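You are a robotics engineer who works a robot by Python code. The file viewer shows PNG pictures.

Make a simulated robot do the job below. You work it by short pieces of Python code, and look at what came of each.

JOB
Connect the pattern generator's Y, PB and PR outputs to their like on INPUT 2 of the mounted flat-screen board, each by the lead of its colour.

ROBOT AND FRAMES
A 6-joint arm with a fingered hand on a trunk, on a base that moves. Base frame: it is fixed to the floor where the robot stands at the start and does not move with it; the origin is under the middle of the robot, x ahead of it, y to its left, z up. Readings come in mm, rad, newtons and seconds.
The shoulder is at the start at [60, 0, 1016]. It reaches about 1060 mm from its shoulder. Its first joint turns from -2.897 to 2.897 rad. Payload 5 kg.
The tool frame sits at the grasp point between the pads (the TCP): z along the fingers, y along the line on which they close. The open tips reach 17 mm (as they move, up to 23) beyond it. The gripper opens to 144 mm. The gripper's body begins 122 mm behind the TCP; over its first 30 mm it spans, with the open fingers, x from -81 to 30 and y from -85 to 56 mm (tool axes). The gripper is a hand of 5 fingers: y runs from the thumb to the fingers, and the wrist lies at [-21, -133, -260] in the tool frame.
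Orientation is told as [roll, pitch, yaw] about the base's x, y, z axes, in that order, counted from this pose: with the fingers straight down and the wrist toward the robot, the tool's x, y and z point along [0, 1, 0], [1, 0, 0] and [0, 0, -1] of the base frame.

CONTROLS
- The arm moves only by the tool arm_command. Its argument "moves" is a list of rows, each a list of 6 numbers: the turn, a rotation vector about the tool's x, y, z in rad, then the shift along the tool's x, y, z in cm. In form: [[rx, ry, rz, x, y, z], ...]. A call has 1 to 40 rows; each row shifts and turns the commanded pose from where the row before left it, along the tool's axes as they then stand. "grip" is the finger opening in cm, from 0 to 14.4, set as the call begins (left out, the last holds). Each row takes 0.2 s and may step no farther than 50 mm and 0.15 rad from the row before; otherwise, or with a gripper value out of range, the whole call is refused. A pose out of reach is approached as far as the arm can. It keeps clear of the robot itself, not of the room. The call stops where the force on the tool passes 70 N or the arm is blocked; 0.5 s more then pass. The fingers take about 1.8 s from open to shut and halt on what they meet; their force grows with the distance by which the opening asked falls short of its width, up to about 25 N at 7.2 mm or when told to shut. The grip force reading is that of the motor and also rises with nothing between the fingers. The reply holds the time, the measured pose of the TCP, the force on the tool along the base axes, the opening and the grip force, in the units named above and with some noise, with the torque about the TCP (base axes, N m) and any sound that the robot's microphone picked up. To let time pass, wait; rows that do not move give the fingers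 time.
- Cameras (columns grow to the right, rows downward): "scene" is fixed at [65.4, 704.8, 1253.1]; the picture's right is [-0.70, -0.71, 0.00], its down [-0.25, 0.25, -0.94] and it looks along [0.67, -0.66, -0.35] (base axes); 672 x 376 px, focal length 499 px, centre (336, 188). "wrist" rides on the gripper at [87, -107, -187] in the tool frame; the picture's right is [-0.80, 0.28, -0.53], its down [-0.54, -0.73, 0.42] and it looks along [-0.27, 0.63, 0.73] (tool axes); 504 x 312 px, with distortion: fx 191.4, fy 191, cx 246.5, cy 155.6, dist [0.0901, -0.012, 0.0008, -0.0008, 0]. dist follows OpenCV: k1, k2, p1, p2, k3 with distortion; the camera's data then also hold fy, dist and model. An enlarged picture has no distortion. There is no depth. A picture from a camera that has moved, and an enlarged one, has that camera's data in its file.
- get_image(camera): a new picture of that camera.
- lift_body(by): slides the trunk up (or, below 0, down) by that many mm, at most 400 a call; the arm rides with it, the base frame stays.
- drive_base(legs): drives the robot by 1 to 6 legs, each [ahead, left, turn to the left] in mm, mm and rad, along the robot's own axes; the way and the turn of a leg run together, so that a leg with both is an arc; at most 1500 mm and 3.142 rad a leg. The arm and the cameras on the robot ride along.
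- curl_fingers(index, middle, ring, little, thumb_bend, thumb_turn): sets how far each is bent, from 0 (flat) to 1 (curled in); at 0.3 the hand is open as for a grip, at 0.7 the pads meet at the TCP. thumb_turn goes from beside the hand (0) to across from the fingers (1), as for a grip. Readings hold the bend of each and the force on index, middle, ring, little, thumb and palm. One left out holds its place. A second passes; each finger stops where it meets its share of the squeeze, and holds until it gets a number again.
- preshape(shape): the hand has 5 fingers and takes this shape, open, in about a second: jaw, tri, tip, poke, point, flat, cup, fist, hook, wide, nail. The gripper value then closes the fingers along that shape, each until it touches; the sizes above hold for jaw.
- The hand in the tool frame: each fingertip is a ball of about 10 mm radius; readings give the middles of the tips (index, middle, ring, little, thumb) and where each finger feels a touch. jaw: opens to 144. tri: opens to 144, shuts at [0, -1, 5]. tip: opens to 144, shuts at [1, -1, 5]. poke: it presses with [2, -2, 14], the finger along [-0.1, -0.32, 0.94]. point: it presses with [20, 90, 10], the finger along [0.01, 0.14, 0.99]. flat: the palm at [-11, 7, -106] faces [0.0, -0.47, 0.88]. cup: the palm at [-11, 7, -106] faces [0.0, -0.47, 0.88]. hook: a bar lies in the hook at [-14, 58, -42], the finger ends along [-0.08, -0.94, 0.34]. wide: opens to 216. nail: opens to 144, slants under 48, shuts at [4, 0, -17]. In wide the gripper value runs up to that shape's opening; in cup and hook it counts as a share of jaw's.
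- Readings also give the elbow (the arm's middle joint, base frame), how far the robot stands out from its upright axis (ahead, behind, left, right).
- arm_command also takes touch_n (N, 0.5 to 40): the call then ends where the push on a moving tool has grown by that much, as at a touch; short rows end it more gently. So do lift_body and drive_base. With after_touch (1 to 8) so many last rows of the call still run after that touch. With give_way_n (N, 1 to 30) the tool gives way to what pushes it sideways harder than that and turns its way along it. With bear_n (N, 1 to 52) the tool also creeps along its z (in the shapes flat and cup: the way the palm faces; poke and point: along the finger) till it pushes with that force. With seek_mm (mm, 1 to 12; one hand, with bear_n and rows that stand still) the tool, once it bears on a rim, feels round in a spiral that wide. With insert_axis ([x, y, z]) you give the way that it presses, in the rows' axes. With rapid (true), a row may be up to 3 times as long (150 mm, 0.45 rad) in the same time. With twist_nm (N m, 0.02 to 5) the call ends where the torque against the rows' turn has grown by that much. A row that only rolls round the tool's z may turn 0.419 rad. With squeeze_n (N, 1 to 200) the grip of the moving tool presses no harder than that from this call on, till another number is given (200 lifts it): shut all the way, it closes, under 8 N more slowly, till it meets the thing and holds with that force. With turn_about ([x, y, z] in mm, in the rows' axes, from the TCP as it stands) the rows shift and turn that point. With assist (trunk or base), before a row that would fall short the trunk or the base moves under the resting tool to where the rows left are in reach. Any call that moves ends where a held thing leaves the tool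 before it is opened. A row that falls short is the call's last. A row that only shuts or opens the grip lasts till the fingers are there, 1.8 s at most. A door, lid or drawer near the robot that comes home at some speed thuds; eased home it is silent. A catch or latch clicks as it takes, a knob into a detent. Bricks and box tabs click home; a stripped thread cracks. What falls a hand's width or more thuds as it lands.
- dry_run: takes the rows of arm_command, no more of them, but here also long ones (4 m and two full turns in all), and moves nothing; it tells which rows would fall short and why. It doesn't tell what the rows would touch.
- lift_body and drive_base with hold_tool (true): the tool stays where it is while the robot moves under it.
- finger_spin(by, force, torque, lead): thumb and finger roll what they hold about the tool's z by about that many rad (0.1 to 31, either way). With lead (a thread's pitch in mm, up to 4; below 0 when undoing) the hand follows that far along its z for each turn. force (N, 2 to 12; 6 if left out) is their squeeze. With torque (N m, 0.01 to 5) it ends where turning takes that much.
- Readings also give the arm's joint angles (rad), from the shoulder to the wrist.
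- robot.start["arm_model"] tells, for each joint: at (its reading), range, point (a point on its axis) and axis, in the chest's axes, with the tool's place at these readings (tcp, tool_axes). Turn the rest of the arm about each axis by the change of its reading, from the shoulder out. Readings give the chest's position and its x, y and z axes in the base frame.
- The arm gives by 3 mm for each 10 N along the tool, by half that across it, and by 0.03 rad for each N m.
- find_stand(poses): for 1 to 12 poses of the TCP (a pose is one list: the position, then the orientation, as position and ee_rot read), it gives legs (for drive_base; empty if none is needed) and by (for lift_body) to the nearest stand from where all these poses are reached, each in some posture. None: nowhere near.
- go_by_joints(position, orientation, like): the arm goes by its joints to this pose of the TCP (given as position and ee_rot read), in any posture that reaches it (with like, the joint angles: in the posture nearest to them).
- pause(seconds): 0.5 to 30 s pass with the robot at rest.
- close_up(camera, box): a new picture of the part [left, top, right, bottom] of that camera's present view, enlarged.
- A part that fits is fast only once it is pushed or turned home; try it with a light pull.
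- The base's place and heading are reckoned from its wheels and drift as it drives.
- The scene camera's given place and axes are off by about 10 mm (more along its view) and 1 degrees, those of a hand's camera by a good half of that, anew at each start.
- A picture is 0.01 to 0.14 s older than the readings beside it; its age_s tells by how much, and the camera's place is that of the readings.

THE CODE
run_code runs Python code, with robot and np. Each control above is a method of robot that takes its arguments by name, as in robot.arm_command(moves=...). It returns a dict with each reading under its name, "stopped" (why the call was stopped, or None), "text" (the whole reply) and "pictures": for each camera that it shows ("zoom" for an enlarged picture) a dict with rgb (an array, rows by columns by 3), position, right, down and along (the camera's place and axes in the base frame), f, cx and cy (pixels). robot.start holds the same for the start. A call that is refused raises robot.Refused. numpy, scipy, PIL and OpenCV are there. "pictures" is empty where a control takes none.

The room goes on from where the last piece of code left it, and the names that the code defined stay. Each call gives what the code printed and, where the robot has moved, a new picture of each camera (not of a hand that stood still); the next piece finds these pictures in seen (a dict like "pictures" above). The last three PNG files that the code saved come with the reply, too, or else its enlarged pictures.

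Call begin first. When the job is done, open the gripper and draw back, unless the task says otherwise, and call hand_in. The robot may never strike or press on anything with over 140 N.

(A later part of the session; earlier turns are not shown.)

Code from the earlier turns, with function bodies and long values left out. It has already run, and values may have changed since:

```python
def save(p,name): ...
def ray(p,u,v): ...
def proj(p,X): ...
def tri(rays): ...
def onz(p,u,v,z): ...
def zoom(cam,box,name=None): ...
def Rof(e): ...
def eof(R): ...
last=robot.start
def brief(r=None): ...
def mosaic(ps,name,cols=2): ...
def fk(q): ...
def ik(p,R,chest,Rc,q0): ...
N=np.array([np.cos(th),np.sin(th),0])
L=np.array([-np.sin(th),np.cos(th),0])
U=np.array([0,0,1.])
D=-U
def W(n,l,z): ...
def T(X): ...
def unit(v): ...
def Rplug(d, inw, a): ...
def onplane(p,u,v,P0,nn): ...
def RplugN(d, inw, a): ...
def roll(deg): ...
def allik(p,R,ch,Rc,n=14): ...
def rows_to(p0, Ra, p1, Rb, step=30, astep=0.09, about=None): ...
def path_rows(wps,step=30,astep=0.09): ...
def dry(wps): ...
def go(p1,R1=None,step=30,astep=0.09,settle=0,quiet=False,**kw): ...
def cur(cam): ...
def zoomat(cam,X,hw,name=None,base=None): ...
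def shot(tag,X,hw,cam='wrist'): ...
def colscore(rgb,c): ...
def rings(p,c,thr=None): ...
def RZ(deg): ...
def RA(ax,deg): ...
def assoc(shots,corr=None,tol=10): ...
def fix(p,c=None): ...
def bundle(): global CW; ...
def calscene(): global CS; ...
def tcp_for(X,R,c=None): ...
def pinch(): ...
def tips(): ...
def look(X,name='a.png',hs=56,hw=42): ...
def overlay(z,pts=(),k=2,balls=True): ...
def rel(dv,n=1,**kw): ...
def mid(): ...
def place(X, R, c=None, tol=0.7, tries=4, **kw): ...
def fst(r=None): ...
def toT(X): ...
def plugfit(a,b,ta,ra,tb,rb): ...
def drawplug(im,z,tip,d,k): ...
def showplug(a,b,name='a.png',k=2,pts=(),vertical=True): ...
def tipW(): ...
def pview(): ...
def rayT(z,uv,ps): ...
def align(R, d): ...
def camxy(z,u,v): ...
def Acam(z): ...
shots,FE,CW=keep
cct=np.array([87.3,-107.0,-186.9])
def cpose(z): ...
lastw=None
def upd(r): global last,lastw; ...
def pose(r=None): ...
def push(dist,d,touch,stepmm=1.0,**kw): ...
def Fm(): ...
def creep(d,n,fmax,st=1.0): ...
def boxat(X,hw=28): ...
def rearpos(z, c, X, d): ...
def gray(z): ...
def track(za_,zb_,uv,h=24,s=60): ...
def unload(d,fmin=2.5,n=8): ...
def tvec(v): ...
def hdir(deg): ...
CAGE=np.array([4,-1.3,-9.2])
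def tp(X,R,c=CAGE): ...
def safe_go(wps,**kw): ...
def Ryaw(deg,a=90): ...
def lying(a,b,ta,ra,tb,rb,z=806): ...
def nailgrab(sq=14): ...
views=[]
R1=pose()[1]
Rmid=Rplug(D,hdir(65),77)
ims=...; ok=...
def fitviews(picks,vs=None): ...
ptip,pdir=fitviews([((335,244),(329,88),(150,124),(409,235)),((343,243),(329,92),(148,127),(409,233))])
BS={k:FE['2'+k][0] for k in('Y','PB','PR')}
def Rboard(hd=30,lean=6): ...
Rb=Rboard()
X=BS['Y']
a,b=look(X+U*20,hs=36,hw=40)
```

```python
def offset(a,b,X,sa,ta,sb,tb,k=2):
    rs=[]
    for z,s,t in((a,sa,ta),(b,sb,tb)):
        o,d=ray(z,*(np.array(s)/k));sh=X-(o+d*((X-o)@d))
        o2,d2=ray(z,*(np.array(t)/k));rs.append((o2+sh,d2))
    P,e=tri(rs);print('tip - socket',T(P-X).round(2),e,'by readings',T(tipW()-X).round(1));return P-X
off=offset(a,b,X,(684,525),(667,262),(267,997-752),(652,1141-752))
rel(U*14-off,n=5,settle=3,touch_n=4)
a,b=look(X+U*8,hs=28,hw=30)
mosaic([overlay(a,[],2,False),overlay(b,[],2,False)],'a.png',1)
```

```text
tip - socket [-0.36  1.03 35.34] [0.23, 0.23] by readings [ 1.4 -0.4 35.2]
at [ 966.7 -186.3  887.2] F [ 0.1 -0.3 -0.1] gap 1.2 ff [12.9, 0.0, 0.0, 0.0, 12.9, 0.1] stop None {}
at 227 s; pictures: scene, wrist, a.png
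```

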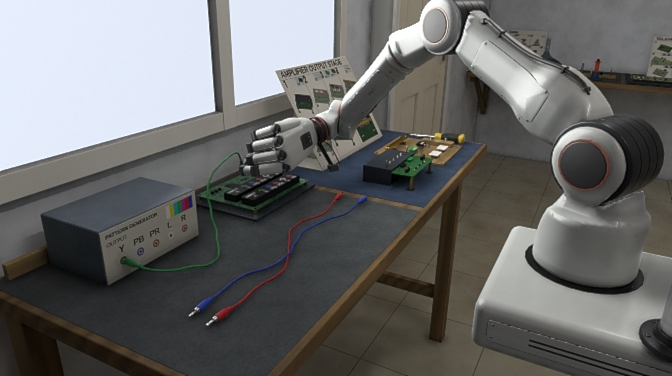

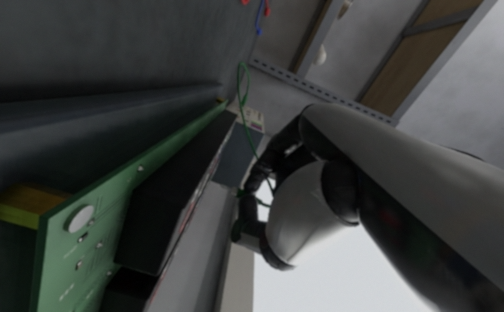

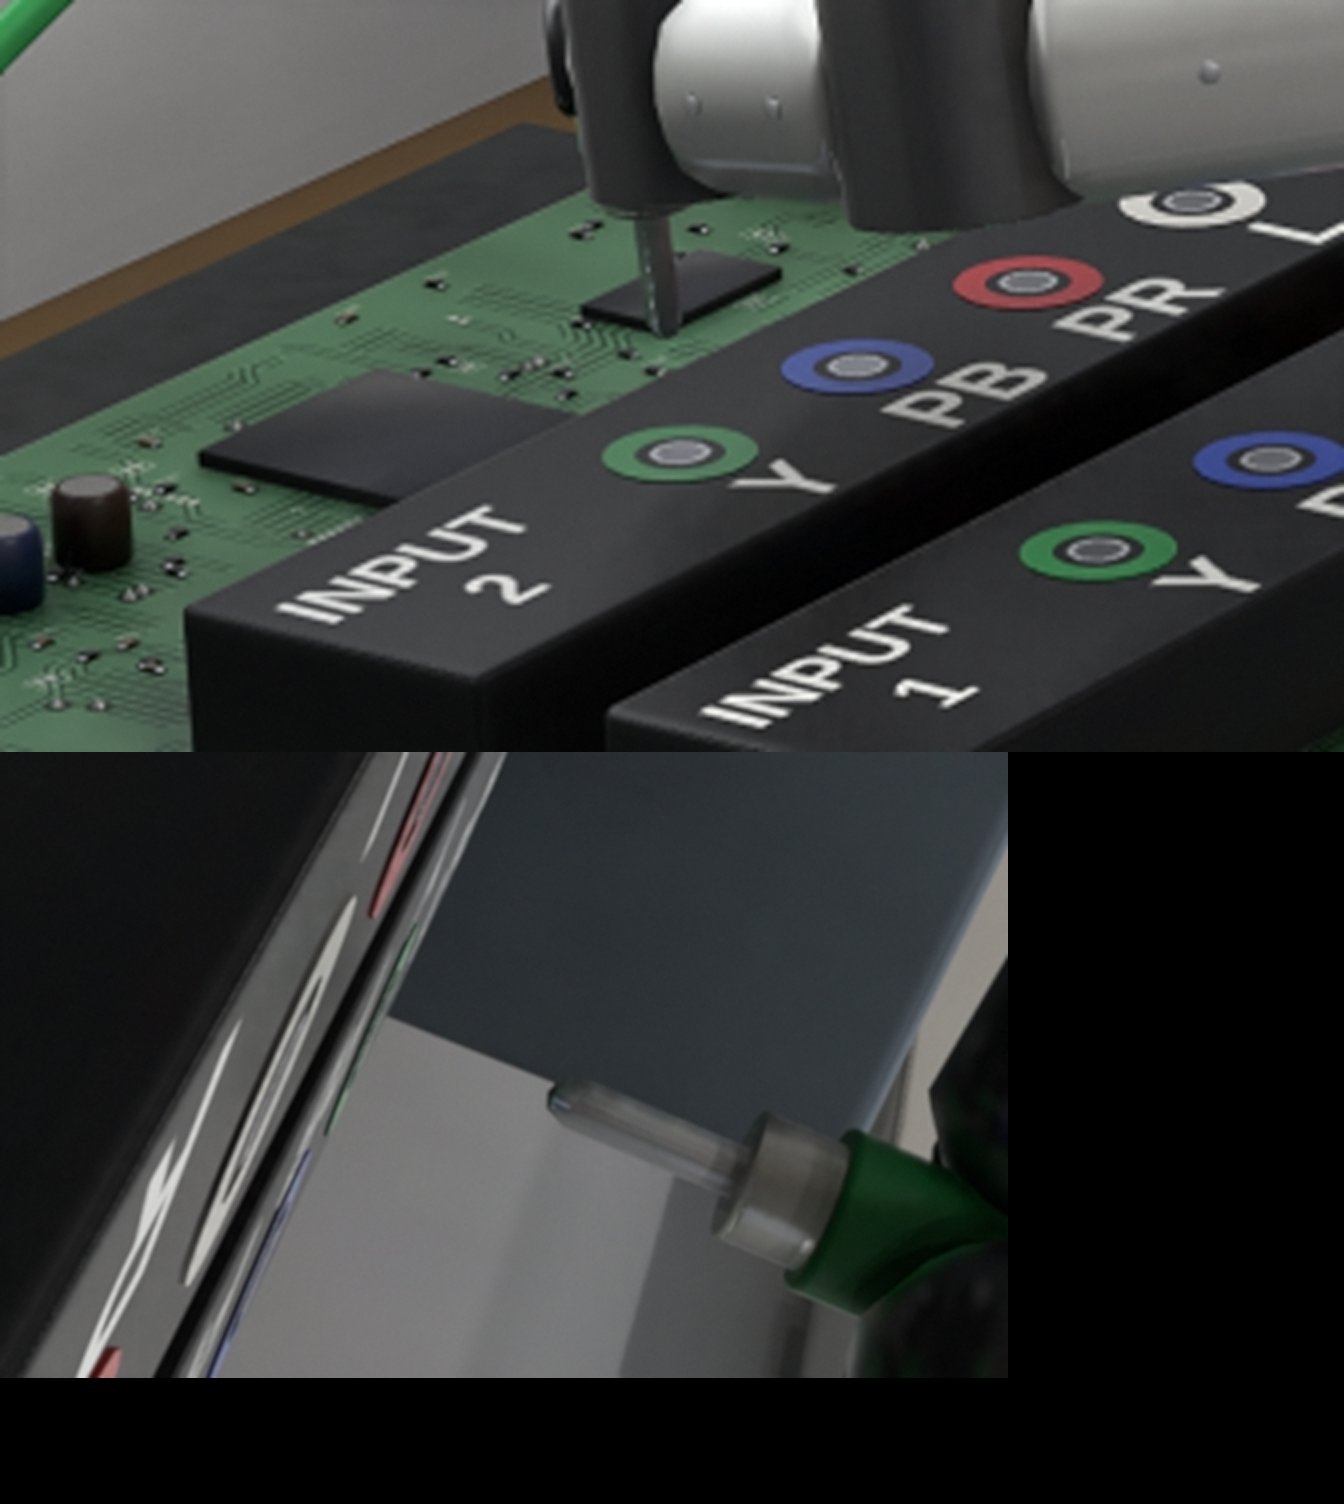

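```python
off=offset(a,b,X,(680,453),(666,335),(372,1030-752),(552,1096-752))
rel(U*2.5-off,n=6,settle=3,touch_n=3)
a,b=look(X+U*4,hs=28,hw=30)
c=zoomat('scene',lastw['position'],56,base=fix(cur('scene')))
print('cam',T(lastw['position']))
mosaic([overlay(a,[],1,False),overlay(b,[],1,False),c],'a.png',2)
```

```text
tip - socket [ 0.15  0.98 12.61] [0.1, 0.1] by readings [ 0.2 -0.9 12. ]
at [ 968.3 -187.   880. ] F [ 0.1 -0.1 -0.2] gap 1.2 ff [13.0, 0.0, 0.0, 0.2, 12.9, 0.0] stop None {}
cam [ 844.393 -379.368  839.3  ]
at 229 s; pictures: scene, wrist, a.png
```

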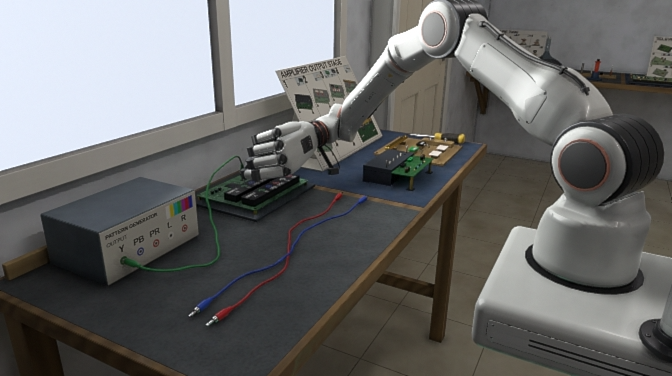

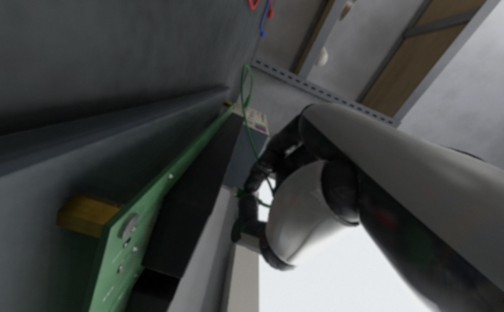

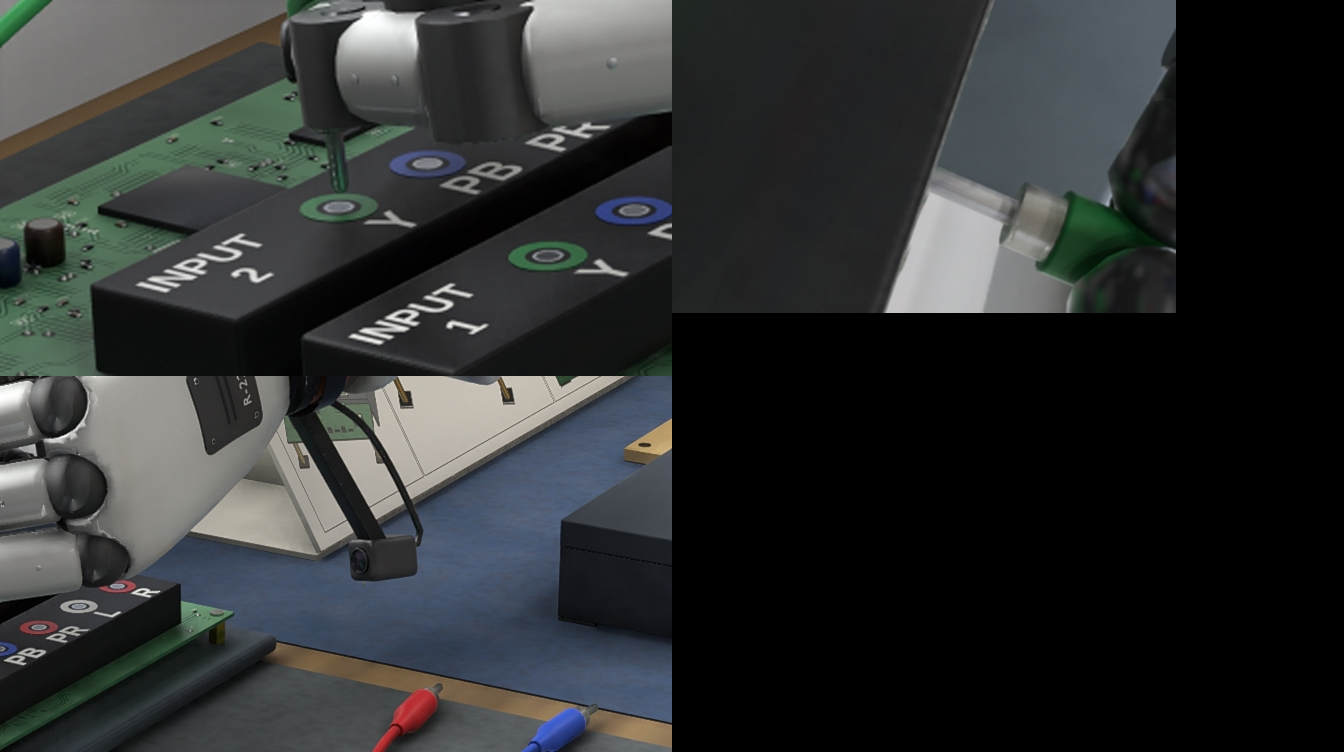

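```python
def turn_about(ax,deg,c,n=3,dv=(0,0,0),**kw):
    p,R=pose();R1=RA(ax,deg)@R;p1=p+R@c-R1@c+np.array(dv,float)
    rows=rows_to(p,R,p1,R1,step=max(np.linalg.norm(p1-p)/n,0.01)*1.001,astep=1,about=c)
    r=upd(robot.arm_command(moves=rows+[[0]*6]*3,**kw));print('tip',T(tipW()).round(1),'F',Fm().round(1),r['stopped']);return r
push(6.5,D,3,settle=3)
a,b=look(X+U*4,hs=28,hw=30)
if not last['stopped']:
    turn_about(np.cross(U,hdir(45)),-3,ptip-pdir*2,n=3,touch_n=3)
    push(4,D,3,settle=3)
a2,b2=look(X+U*4,hs=28,hw=30);fst();print('cam',T(lastw['position']))
mosaic([a,b,a2,b2],'a.png')
```

```text
at [ 965.9 -185.9  872.8] F [0.7 0.2 0.3] gap 1.2 ff [12.5, 0.0, 0.1, 0.0, 13.3, 0.0] stop None {}
   tip [ 956.3 -194.8  837.8]
tip [ 958.1 -195.5  836.5] F [-0.1  0.3  0.1] None
at [ 964.9 -189.7  869.8] F [-1.1 -0.2  1.6] gap 1.3 ff [12.5, 0.0, 0.0, 0.0, 12.5, 0.0] stop stopped in row 5: the force on the tool changed by as much as was asked; the commanded pose now lies on the row's line, as far along as the tool got {}
   tip [ 956.4 -197.4  834.2]
  tips (array([ 945.9, -189.8,  869.4]), array([ 955.4, -211.2,  869.4])) f [4.4, 9.4, -15.9] [3.6, -13.9, -18.6] touch [[2.5, 3.2, -12.1], None, None, None, [2.9, -6.3, -13.3]] ff [12.5, 0.0, 0.0, 0.0, 12.5, 0.0] gap 1.3 gf 14.0 F [-1.1 -0.2  1.6] stop stopped in row 5: the force on the tool changed by as much as was asked; the commanded pose now lies on the row's line, as far along as the tool got
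cam [ 842.387 -380.416  818.4  ]
at 235 s; pictures: scene, wrist, a.png
```

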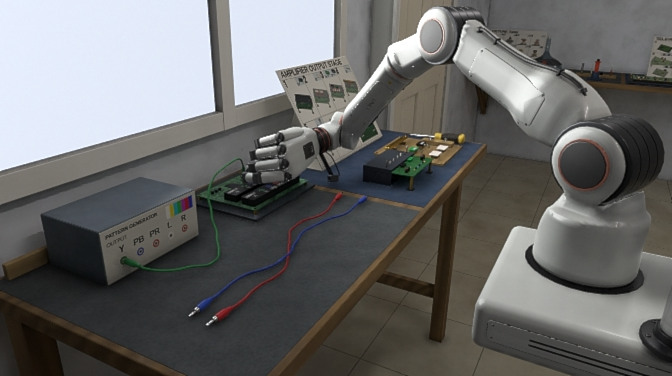

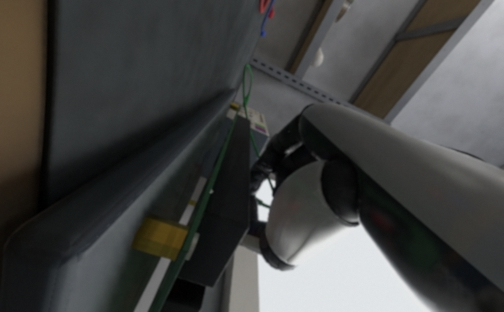

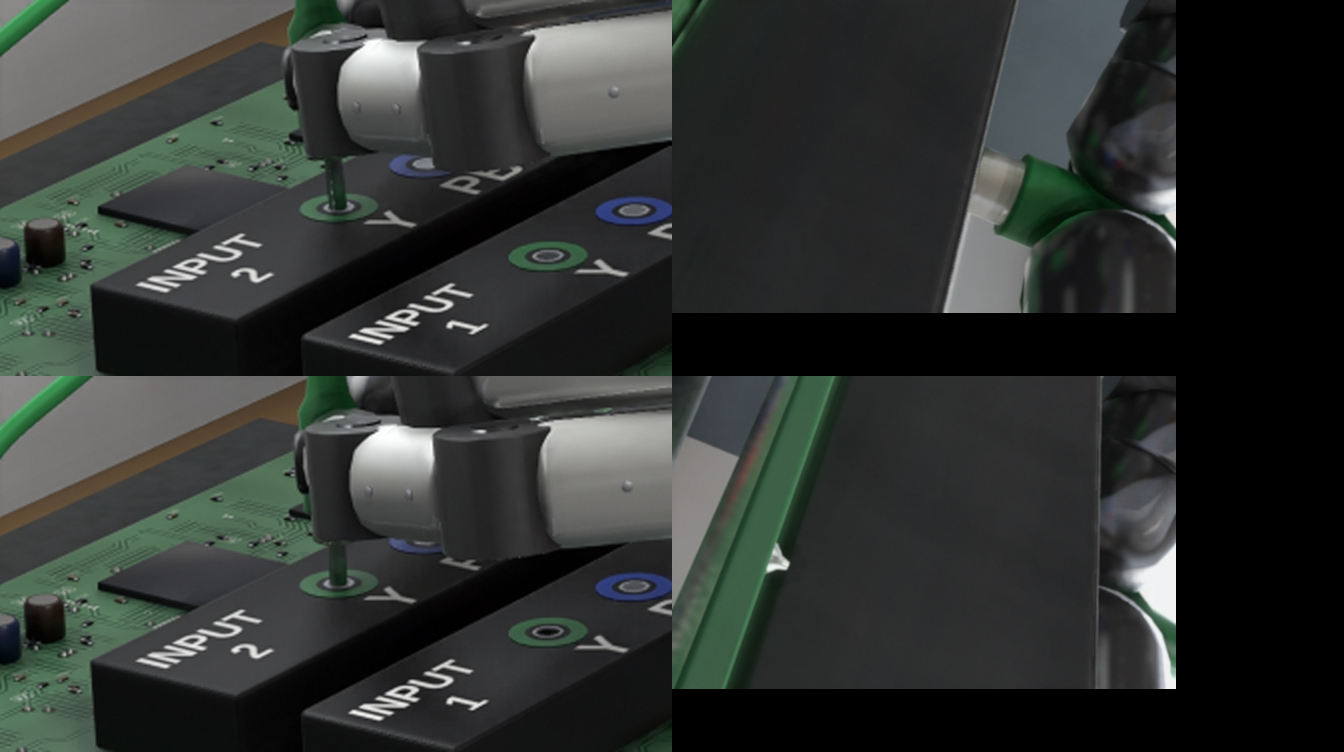

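```python
def wrench(n=3):
    Fs=[];Ts=[]
    for i in range(n):
        r=upd(robot.pause(seconds=0.5));Fs.append(r.get('mean force',r['wrist_force']));Ts.append(r['torque'])
    print('F',T(np.mean(Fs,0)).round(2),'Tq',T(np.mean(Ts,0)).round(3),r['finger forces'],r.get('touch'))
wrench()
creep(D,2,4);wrench()
a2,b2=look(X+U*4,hs=28,hw=30)
c=zoomat('scene',(lastw['position']+X)/2,70,base=fix(cur('scene')))
mosaic([a2,c],'a.png')
```

```text
F [-0.26 -0.01  0.73] Tq [-0.032  0.031  0.01 ] [12.7, 0.0, 0.1, 0.0, 12.5, 0.0] [[3.1, 3.6, -11.5], None, None, None, [2.9, -6.0, -11.9]]
tip [ 956.4 -197.4  834.2] F [-0.6  0.3  0.6] f [4.4, 9.4, -15.9] [3.6, -13.9, -18.6] ff 12.7 12.6  []
tip [ 958.1 -198.1  835.4] F [-0.6  1.1  2.9] f [4.4, 9.4, -15.9] [3.6, -13.9, -18.6] ff 12.7 11.9  []
F [-0.54  0.9   3.04] Tq [-0.012  0.049  0.003] [12.7, 0.1, 0.0, 0.1, 11.9, 0.0] [[3.6, 3.1, -11.7], None, None, None, [2.8, -6.1, -12.6]]
at 239 s; pictures: scene, wrist, a.png
```

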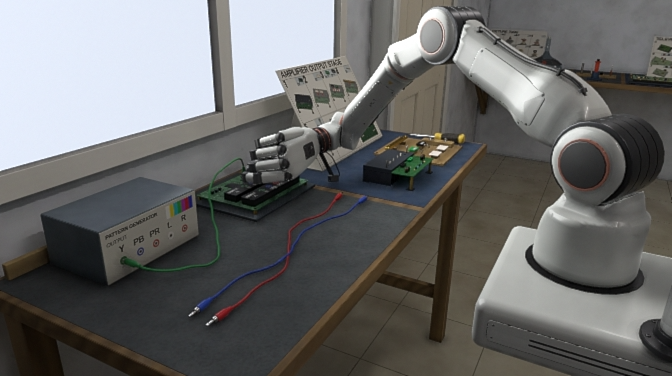

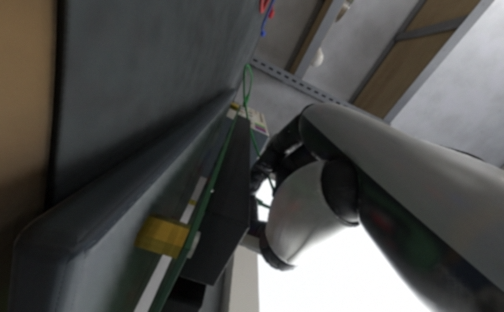

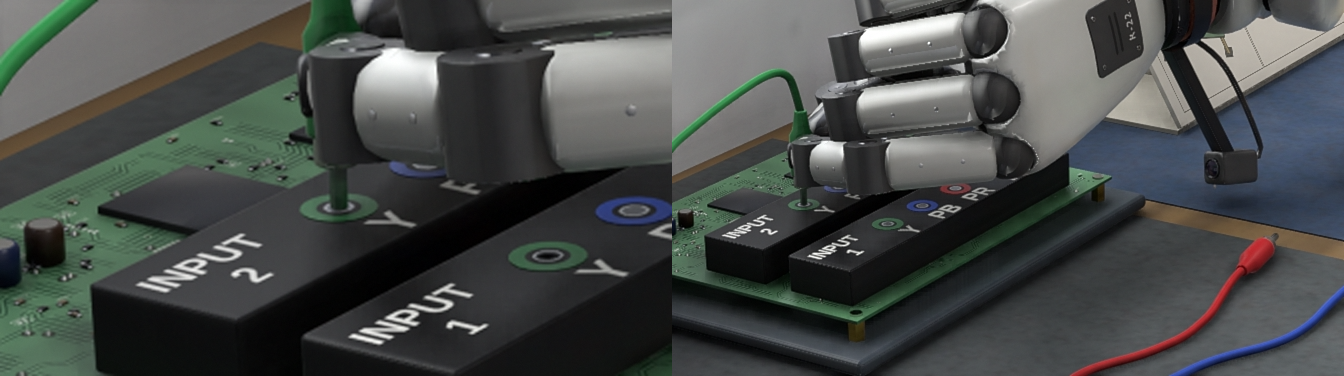

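```python
upd(robot.arm_command(moves=[[0]*6]*4,grip=0,squeeze_n=22));fst()
def heard(r): return [l for l in r['text'].split('\n') if l.startswith('heard')]
def seat(n,fmax,lean=0.0,st=1.0,d=D,ax=None):
    for i in range(n):
        p,R=pose();R1=R if not lean else RA(ax,lean)@R;c=ptip-pdir*8
        p1=p+R@c-R1@c+unit(d)*st
        r=upd(robot.arm_command(moves=rows_to(p,R,p1,R1,50,1,about=c)+[[0]*6]*3))
        F=np.array(r['mean force'])
        print('tip',T(tipW()).round(1),'F',Fm().round(1),'Tq',T(np.array(r['torque'])).round(2),'camz',lastw['position'][2],'ff',r['finger forces'],r['stopped'] or '',heard(r))
        if heard(r): return True
        if -F@unit(d)>fmax or r['stopped'] or np.linalg.norm(r['torque'])>0.6: break
    return False
AXL=np.cross(U,hdir(55))
s=seat(9,16,lean=0.2,ax=AXL)
a2,b2=look(X+U*4,hs=28,hw=30)
c=zoomat('scene',(lastw['position']+X)/2,70,base=fix(cur('scene')))
mosaic([a2,c],'a.png')
```

```text
tips (array([ 947.6, -188.3,  866.6]), array([ 958.3, -210.3,  868. ])) f [6.6, 10.1, -14.5] [4.2, -14.2, -16.7] touch [[2.6, 2.3, -11.8], None, None, None, [1.5, -6.1, -12.8]] ff [12.0, 0.1, 0.1, 0.0, 11.4, 0.0] gap 1.0 gf 10.4 F [-0.1  1.1  2. ] stop None
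tip [ 957.9 -196.6  833.6] F [-0.6 -0.2 -0.5] Tq [-0.    0.02  0.02] camz 817.5 ff [10.2, 0.0, 0.0, 0.0, 10.8, 0.0]  []
tip [ 956.8 -196.   831.4] F [-0.7 -0.3  2.8] Tq [0.01 0.02 0.03] camz 815.1 ff [23.6, 0.1, 0.1, 0.0, 22.2, 0.1]  []
tip [ 957.3 -196.8  829.9] F [-0.9  0.7  2.6] Tq [-0.03  0.01 -0.04] camz 815.8 ff [16.7, 0.0, 0.0, 0.0, 16.5, 0.0]  []
tip [ 956.8 -196.3  830.7] F [-0.8 -0.3  2.2] Tq [-0.06  0.12 -0.03] camz 817.8 ff [16.6, 0.0, 0.0, 0.0, 15.7, 0.1]  []
tip [ 957.6 -197.1  828.9] F [-1.   2.2  5.4] Tq [0.05 0.05 0.  ] camz 815.4 ff [22.3, 0.0, 0.0, 0.1, 21.0, 0.1]  []
tip [ 958.  -197.1  828.8] F [-2.2  1.2  5.5] Tq [-0.02  0.09 -0.06] camz 815.6 ff [22.1, 0.0, 0.1, 0.0, 20.1, 0.0]  []
tip [ 956.6 -196.5  828.9] F [-3.1  1.8  7.8] Tq [-0.04  0.11 -0.04] camz 818.4 ff [23.2, 0.1, 0.0, 0.0, 20.7, 0.0]  []
tip [ 956.6 -196.3  828.8] F [-2.7 -0.1  9.6] Tq [-0.02  0.13 -0.02] camz 818.4 ff [23.0, 0.0, 0.0, 0.0, 21.8, 0.0]  []
tip [ 956.7 -196.3  828.5] F [-1.6  0.2 11. ] Tq [-0.05  0.1  -0.03] camz 817.9 ff [22.7, 0.1, 0.0, 0.1, 22.5, 0.0]  []
at 251 s; pictures: scene, wrist, a.png
```

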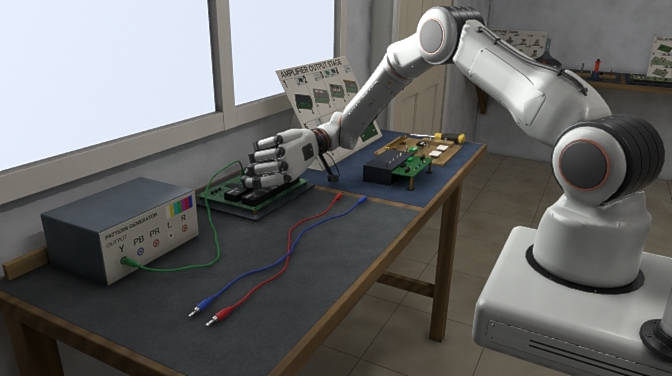

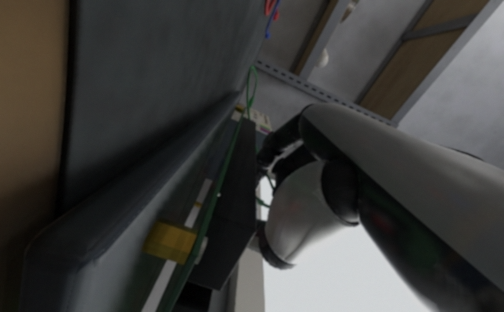

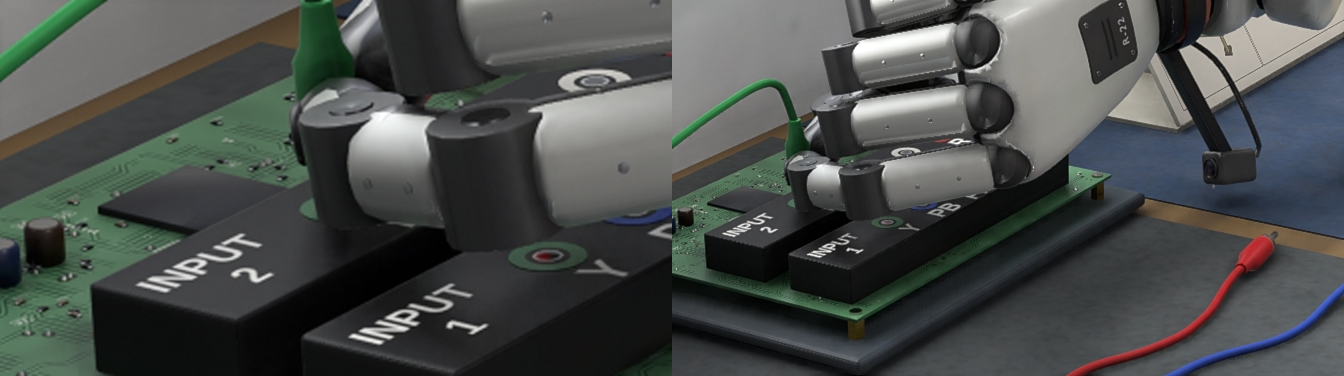

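```python
fst()
bx=boxat(X+U*22,36)
def depthview(X,d,bx):
    z=fix(zoom('scene',bx));return drawplug(overlay(z,[],1,False),z,X+d*14,d,1),z
i0,z0=depthview(X,D,bx)
s=seat(5,17,lean=0.15,ax=AXL);fst()
i1,z1=depthview(X,D,bx)
mosaic([i0,i1],'a.png')
```

```text
tips (array([ 946.4, -187.3,  860.5]), array([ 956. , -208.4,  863.3])) f [7.5, 10.0, -15.1] [4.3, -12.9, -18.0] touch [[6.7, 3.3, -10.8], None, None, None, [4.4, -5.8, -11.4]] ff [22.7, 0.1, 0.0, 0.1, 22.5, 0.0] gap 0.1 gf 22.9 F [-1.6  0.2 11. ] stop None
tip [ 957.3 -196.1  828.6] F [-1.1  0.3 10.5] Tq [-0.04  0.07  0.02] camz 819.0 ff [22.6, 0.0, 0.0, 0.1, 22.3, 0.0]  []
tip [ 957.3 -196.1  828.2] F [-1.3  0.7 12.8] Tq [-0.07  0.14  0.01] camz 818.5 ff [22.8, 0.0, 0.0, 0.0, 22.1, 0.0]  []
tip [ 957.9 -195.3  825.8] F [-1.4 -0.  10.7] Tq [-0.06  0.09  0.01] camz 816.5 ff [22.6, 0.0, 0.1, 0.1, 22.2, 0.1]  []
tip [ 957.4 -196.4  826.2] F [-3.4  1.3 10.3] Tq [-0.02  0.12 -0.05] camz 819.1 ff [23.5, 0.0, 0.0, 0.0, 21.3, 0.1]  ['heard: snap']
  tips (array([ 947.5, -187. ,  858.2]), array([ 957.1, -207.8,  860.4])) f [7.5, 10.0, -15.1] [4.9, -12.7, -17.7] touch [[7.5, 3.3, -10.8], None, None, None, [5.6, -5.8, -11.3]] ff [23.5, 0.0, 0.0, 0.0, 21.3, 0.1] gap 0.7 gf 22.0 F [-3.4  1.3 10.3] stop None
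at 254 s; pictures: scene, wrist, a.png
```

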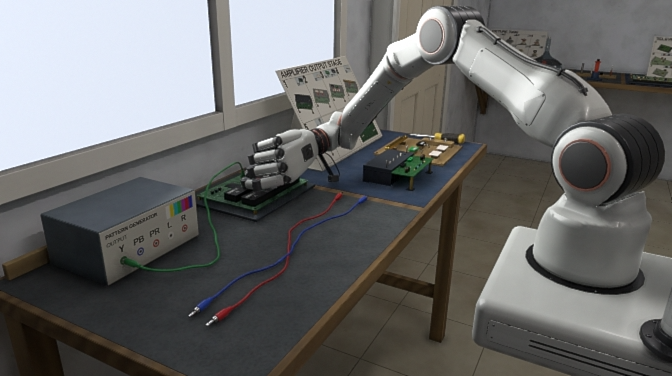

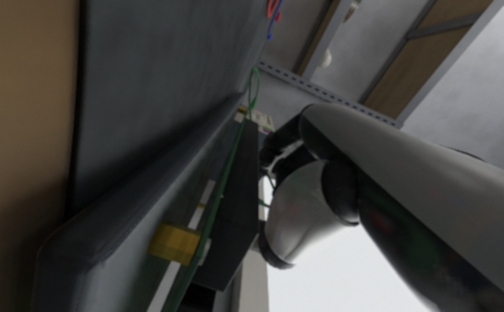

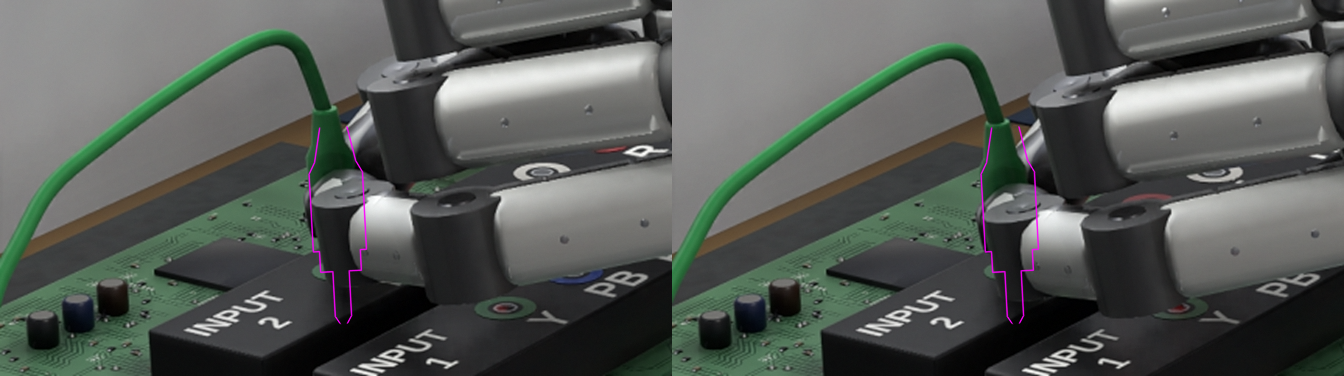

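```python
seat(1,17,lean=0.1,ax=AXL)
unload(D,fmin=2.5)
r=upd(robot.arm_command(moves=[[0]*6]*3,grip=0,squeeze_n=8))
r=upd(robot.arm_command(moves=[[0]*6]*6,grip=2.4));fst()
h=hdir(30)
rel(U*4,n=2,touch_n=4)
rel(-h*25+U*8,n=6,touch_n=4)
rel(-h*15+U*50,n=4)
a,b=look(X+U*15,hs=36,hw=36)
i1,z1=depthview(X,D,bx);mosaic([i1,b],'a.png')
```

```text
tip [ 957.8 -196.7  824.2] F [-1.8  0.9 11.3] Tq [-0.04  0.07 -0.04] camz 816.8 ff [23.1, 0.1, 0.0, 0.1, 22.0, 0.0]  []
tip [ 957.7 -196.7  824.3] F [-2.  -0.6  8. ] f [6.2, 8.6, -15.4] [4.9, -12.7, -17.7] ff 22.7 22.6  []
tip [ 957.8 -196.7  824.4] F [-4.1  0.7  7.8] f [7.2, 10.4, -14.9] [4.9, -12.7, -17.7] ff 23.4 21.8  []
tip [ 957.9 -196.8  824.4] F [-4.   0.6  6.2] f [7.2, 10.4, -14.9] [4.9, -12.7, -17.7] ff 23.6 21.7  []
tip [ 957.8 -197.4  825.3] F [-3.5  0.8  4.1] f [7.2, 10.4, -14.9] [4.9, -12.7, -17.7] ff 23.6 21.6  []
tip [ 957.8 -197.3  825.5] F [-2.1 -1.1  3.3] f [6.9, 9.2, -14.7] [5.3, -13.4, -18.4] ff 22.4 22.5  []
tip [ 957.7 -197.1  825.7] F [-1.1 -1.5  1.3] f [6.9, 9.2, -14.7] [6.2, -14.3, -17.9] ff 21.7 23.0  []
  tips (array([ 942.2, -176.4,  862.6]), array([ 963.4, -216.4,  861.2])) f [3.1, 22.4, -16.7] [3.1, -22.9, -18.2] touch None ff [0.0, 0.0, 0.0, 0.1, 0.0, 0.0] gap 25.2 gf 0.1 F [-0.9 -0.3 -0.3] stop None
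at [ 967.7 -188.5  863.1] F [-0.9 -0.   0. ] gap 25.2 ff [0.0, 0.0, 0.1, 0.0, 0.1, 0.1] stop None {}
at [ 944.2 -200.4  871.6] F [ 0.   0.  -0.4] gap 25.2 ff [0.1, 0.0, 0.0, 0.1, 0.0, 0.1] stop None {}
at [ 930.3 -208.   921.5] F [-1.   0.3 -0.1] gap 25.2 ff [0.0, 0.1, 0.0, 0.0, 0.0, 0.1] stop None {}
at 267 s; pictures: scene, wrist, a.png
```

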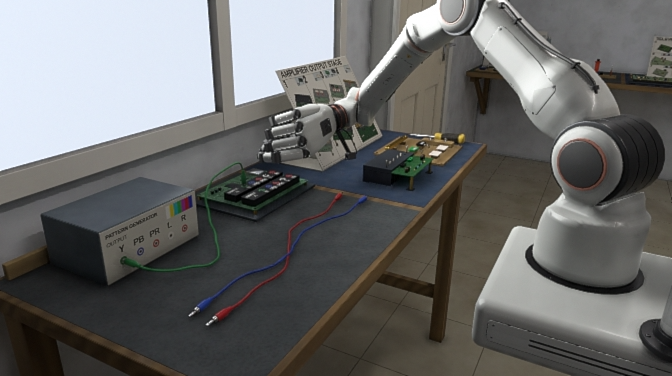

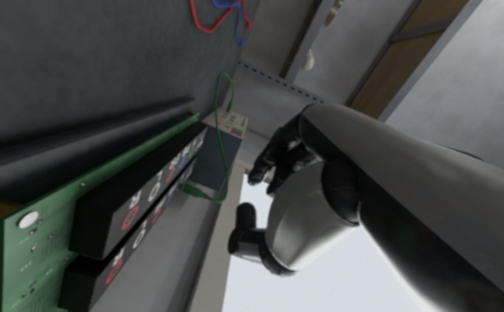

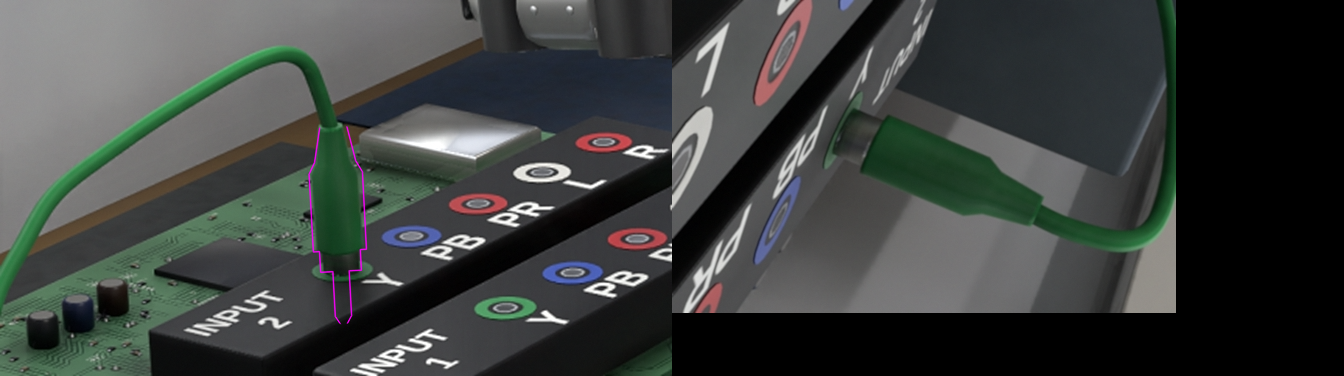

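```python
upd(robot.arm_command(moves=[[0]*6]*2,grip=2.4,squeeze_n=200))
Xb=W(714,-325,805)
ok=safe_go([(W(830,-210,960),pose()[1]),(W(760,-230,950),Rplug(D+hdir(-110)*1.0,hdir(45)+D*1.0,85)),(W(725,-285,880),Ryaw(-95))],step=20,astep=0.08)
upd(robot.pause(seconds=0.5))
a,b=look(Xb,hs=36,hw=42)
```

```text
at [ 828.8 -211.7  963.9] err 4.4 aerr 0.003 F [ 0.9 -0.2 -0.8] gap 25.0 q [0.62 0.59 1.79 0.65 1.95 1.86] stop None
at [ 765.4 -227.9  949.3] err 5.8 aerr 0.004 F [-0.2  0.2  0.3] gap 25.0 q [ 0.48  0.48  1.58 -0.04  1.96  2.12] stop None
at [ 723.4 -283.8  878.5] err 2.5 aerr 0.004 F [-0.1 -0.3  0.1] gap 25.0 q [ 0.22  0.67  1.39 -0.82  2.14  2.28] stop None
at 275 s; pictures: scene, wrist, a.png
```

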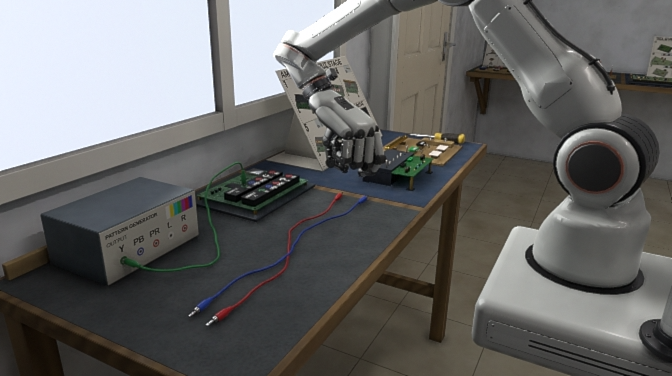

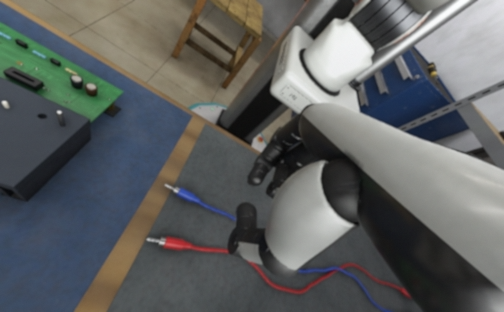

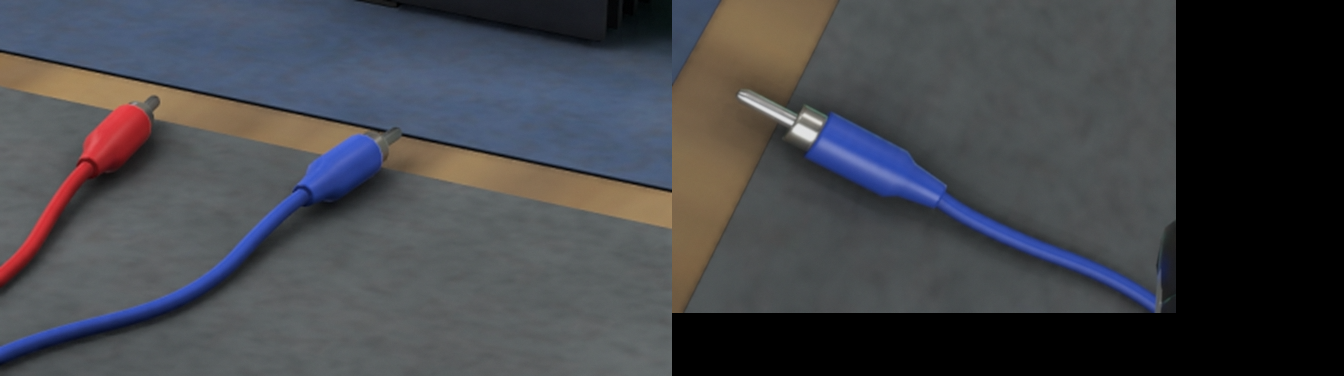

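```python
btip,bback=lying(a,b,(401,131),(300,195),(741-672,93),(941-672,197),z=805)
dG=unit(btip-bback);GP=(btip+bback)/2-dG*6
print('red',T(onz(a,157,99,805)),T(onz(a,88,166,805)))
upd(robot.preshape(shape='tip'));upd(robot.arm_command(moves=[[0]*6]*7,grip=2.4))
Rp=Rplug(dG,D,90)
go(GP+U*40-Rp@mid(),Rp,step=20);place(GP+U*18,Rp,step=10,tol=1.5,tries=2)
rel(D*14,n=14,touch_n=2.0);fst()
rel(U*1.5,n=1)
rel(-N*42,n=12,touch_n=5);fst()
rel(N*4,n=2)
rel(U*60+L*30,n=5,settle=2)
a,b=look(GP-N*35,hs=36,hw=42)
```

```text
tri [ 717.  -368.5  804.3] [0.86, 0.86] [ 720.5 -316.9  804.5] [0.3, 0.3] wrist [ 718.1 -368.2  805. ] [ 721.  -316.9  805. ] len 51.4 scene [ 715.9 -368.   805. ] [ 719.8 -316.   805. ]
red [ 780.992 -355.603  805.   ] [ 774.718 -305.65   805.   ]
at [ 718.1 -337.9  850.1] err 1.5 aerr 0.005 F [0.3 0.3 0.2] gap 20.9 q [ 0.3   0.72  1.38 -0.83  2.06  2.24] stop None
placed [ 718.8 -336.5  823.8] err [ 1.1 -0.1 -0.8] aerr 0.006 F [ 0.1  0.1 -0.4] q [ 0.3   0.75  1.38 -0.8   2.    2.28]
at [ 720.4 -338.2  818. ] F [-0.4  0.3  0.6] gap 20.9 ff [0.4, 0.1, 0.0, 0.0, 0.0, 0.1] stop stopped in row 14: the force on the tool changed by as much as was asked; the commanded pose now lies on the row's line, as far along as the tool got {}
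  tips (array([ 698.5, -336.7,  811.7]), array([ 744.4, -339.1,  812.7])) f [-0.1, 22.0, 6.2] [-0.6, -24.0, 5.4] touch [[3.3, 23.8, 18.5], None, None, None, None] ff [0.4, 0.1, 0.0, 0.0, 0.0, 0.1] gap 20.9 gf 0.1 F [-0.4  0.3  0.6] stop stopped in row 14: the force on the tool changed by as much as was asked; the commanded pose now lies on the row's line, as far along as the tool got
at [ 719.2 -336.9  819.7] F [-1.   1.2 -0.8] gap 20.9 ff [0.1, 0.0, 0.0, 0.0, 0.0, 0.0] stop None {}
at [ 677.9 -338.1  819.5] F [0.  0.1 0.1] gap 20.7 ff [0.0, 0.1, 0.1, 0.0, 0.4, 0.0] stop None {}
  tips (array([ 656. , -336.6,  813.2]), array([ 701.6, -339.1,  815.4])) f [-0.1, 22.0, 6.2] [-0.4, -23.7, 4.2] touch [None, None, None, None, [-3.5, -14.8, 12.6]] ff [0.0, 0.1, 0.1, 0.0, 0.4, 0.0] gap 20.7 gf 0.0 F [0.  0.1 0.1] stop None
at [ 681.5 -337.2  818.8] F [-0.4 -0.1  0.4] gap 23.9 ff [0.0, 0.1, 0.0, 0.1, 0.1, 0.0] stop None {}
at [ 682.3 -307.9  879.3] F [-0.2 -0.1  0.8] gap 23.9 ff [0.0, 0.1, 0.0, 0.1, 0.1, 0.0] stop None {}
at 291 s; pictures: scene, wrist, a.png
```

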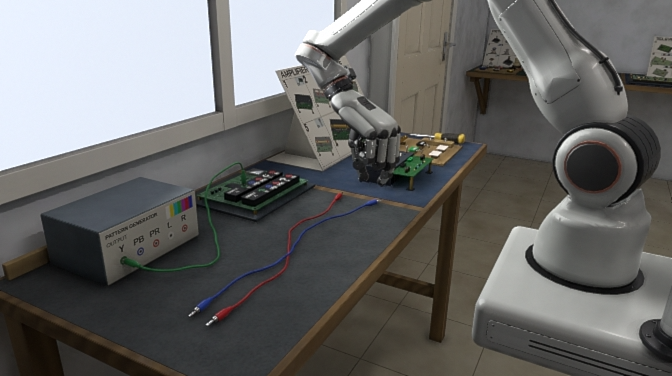

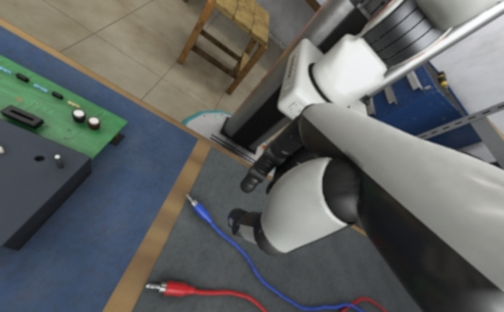

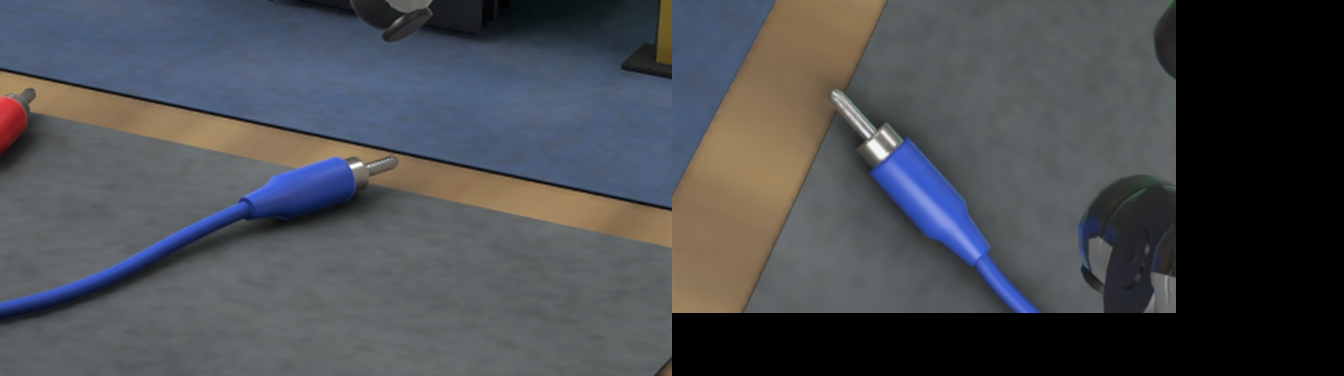

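```python
def hover(tip,back,s=34.5,tilt=85):
    global dG,GP,Rp
    dG=unit(tip-back);GP=(tip+back)/2-dG*(s-26)
    Rp=Rplug(dG,D,tilt)
    t=dry([(GP+U*35-Rp@mid(),Rp),(GP+U*2-Rp@mid(),Rp)])['text'].split('\n')[0];print(t)
    if not t.startswith('every'): return False
    go(GP+U*38-Rp@mid(),Rp,step=20);place(GP+U*14,Rp,step=10,tol=1,tries=2)
    a,b=look(GP,hs=40)
    mosaic([overlay(a,[tip,back],1),overlay(b,[tip,back],1)],'a.png');return True
btip,bback=lying(a,b,(398,161),(245,208),(834-672,92),(981-672,256),z=804.5)
upd(robot.preshape(shape='nail'));upd(robot.arm_command(moves=[[0]*6]*7,grip=2.4))
hover(btip,bback);print(last['joint angles'])
```

```text
tri [ 679.2 -361.7  804.4] [0.33, 0.33] [ 699.7 -314.2  804.5] [0.0, 0.0] wrist [ 679.6 -361.6  804.5] [ 699.7 -314.2  804.5] len 51.5 scene [ 678.9 -361.8  804.5] [ 699.7 -314.1  804.5]
every row is in reach
at [ 692.7 -327.6  826.2] err 1.2 aerr 0.007 F [ 0.3  0.5 -0.6] gap 24.2 q [ 0.33  0.73  1.44 -0.69  1.99  2.59] stop None
placed [ 692.4 -330.2  817.7] err [0.6 0.1 0.8] aerr 0.008 F [-0.2  0.   0.4] q [ 0.33  0.77  1.44 -0.66  1.93  2.62]
[0.326, 0.768, 0.0, 1.44, -0.656, 1.934, 2.623]
at 299 s; pictures: scene, wrist, a.png
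```

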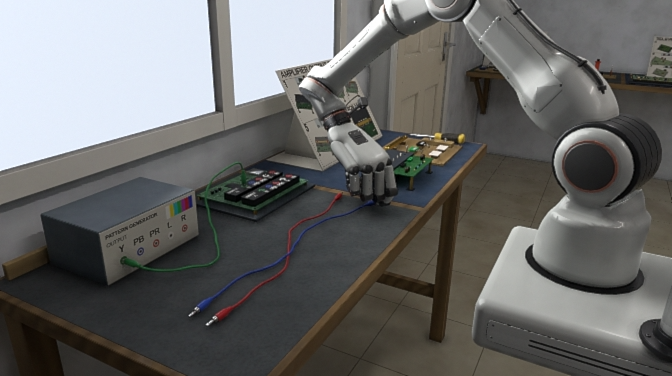

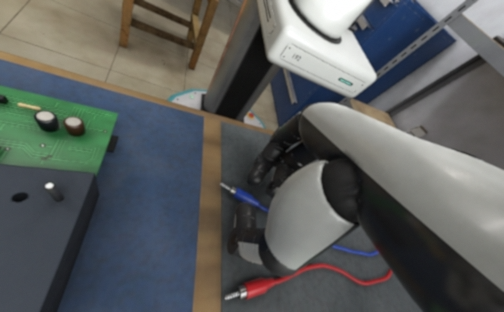

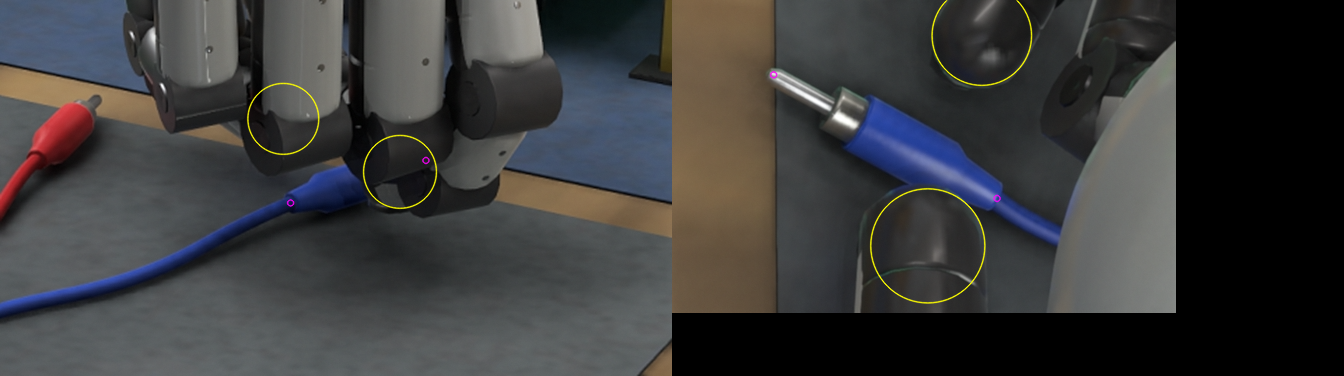

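```python
rel(dG*1.2,n=1)
print(nailgrab(14))
```

```text
at [ 693.2 -328.2  801.9] F [-0.4 -0.5 -0.4] gap 24.2 ff [0.0, 0.0, 0.0, 0.0, 0.0, 0.1] stop None {}
at [ 694.8 -328.3  799.7] F [ 0.5 -0.4 -0.1] gap 24.2 ff [0.1, 0.0, 0.0, 0.1, 0.0, 0.0] stop None {}
  tips (array([ 671.1, -323.4,  809.6]), array([ 714.8, -339.1,  811.7])) f [4.5, 22.9, -15.6] [2.4, -23.4, -18.0] touch [[9.0, 16.9, -4.1], None, None, None, [-2.4, -14.9, -6.1]] ff [0.4, 0.1, 0.0, 0.0, 1.2, 0.0] gap 24.3 gf 0.0 F [0.  0.1 0. ] stop None
  tips (array([ 682.7, -328.5,  807.9]), array([ 707.8, -335.5,  809.4])) f [5.8, 11.0, -16.3] [2.8, -14.8, -18.2] touch [[4.5, 5.1, -12.9], None, None, None, [1.7, -7.4, -13.2]] ff [5.5, 0.0, 0.0, 0.0, 6.1, 0.1] gap 5.8 gf 4.9 F [0.1 0.1 2.9] stop None
at [ 693.4 -328.9  801.2] F [ 0.1  0.3 -0. ] gap 5.5 ff [3.4, 0.0, 0.0, 0.1, 3.3, 0.1] stop None {}
  tips (array([ 680.7, -327.8,  817.6]), array([ 706.7, -335.7,  819.5])) f [5.4, 12.2, -15.9] [2.8, -14.8, -18.2] touch [[4.1, 4.5, -13.1], None, None, None, [2.8, -7.7, -14.2]] ff [3.4, 0.0, 0.0, 0.1, 3.3, 0.1] gap 5.5 gf 4.8 F [ 0.1  0.3 -0. ] stop None
  tips (array([ 682. , -327.7,  818.5]), array([ 706.4, -335.5,  819.6])) f [5.0, 11.0, -16.9] [2.9, -14.5, -18.3] touch [[2.0, 4.1, -9.5], None, None, None, [3.2, -7.2, -10.2]] ff [12.6, 0.0, 0.0, 0.0, 14.1, 0.0] gap 2.9 gf 13.9 F [-0.1 -0.  -0.2] stop None
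True
at 308 s; pictures: scene, wrist, a.png
```

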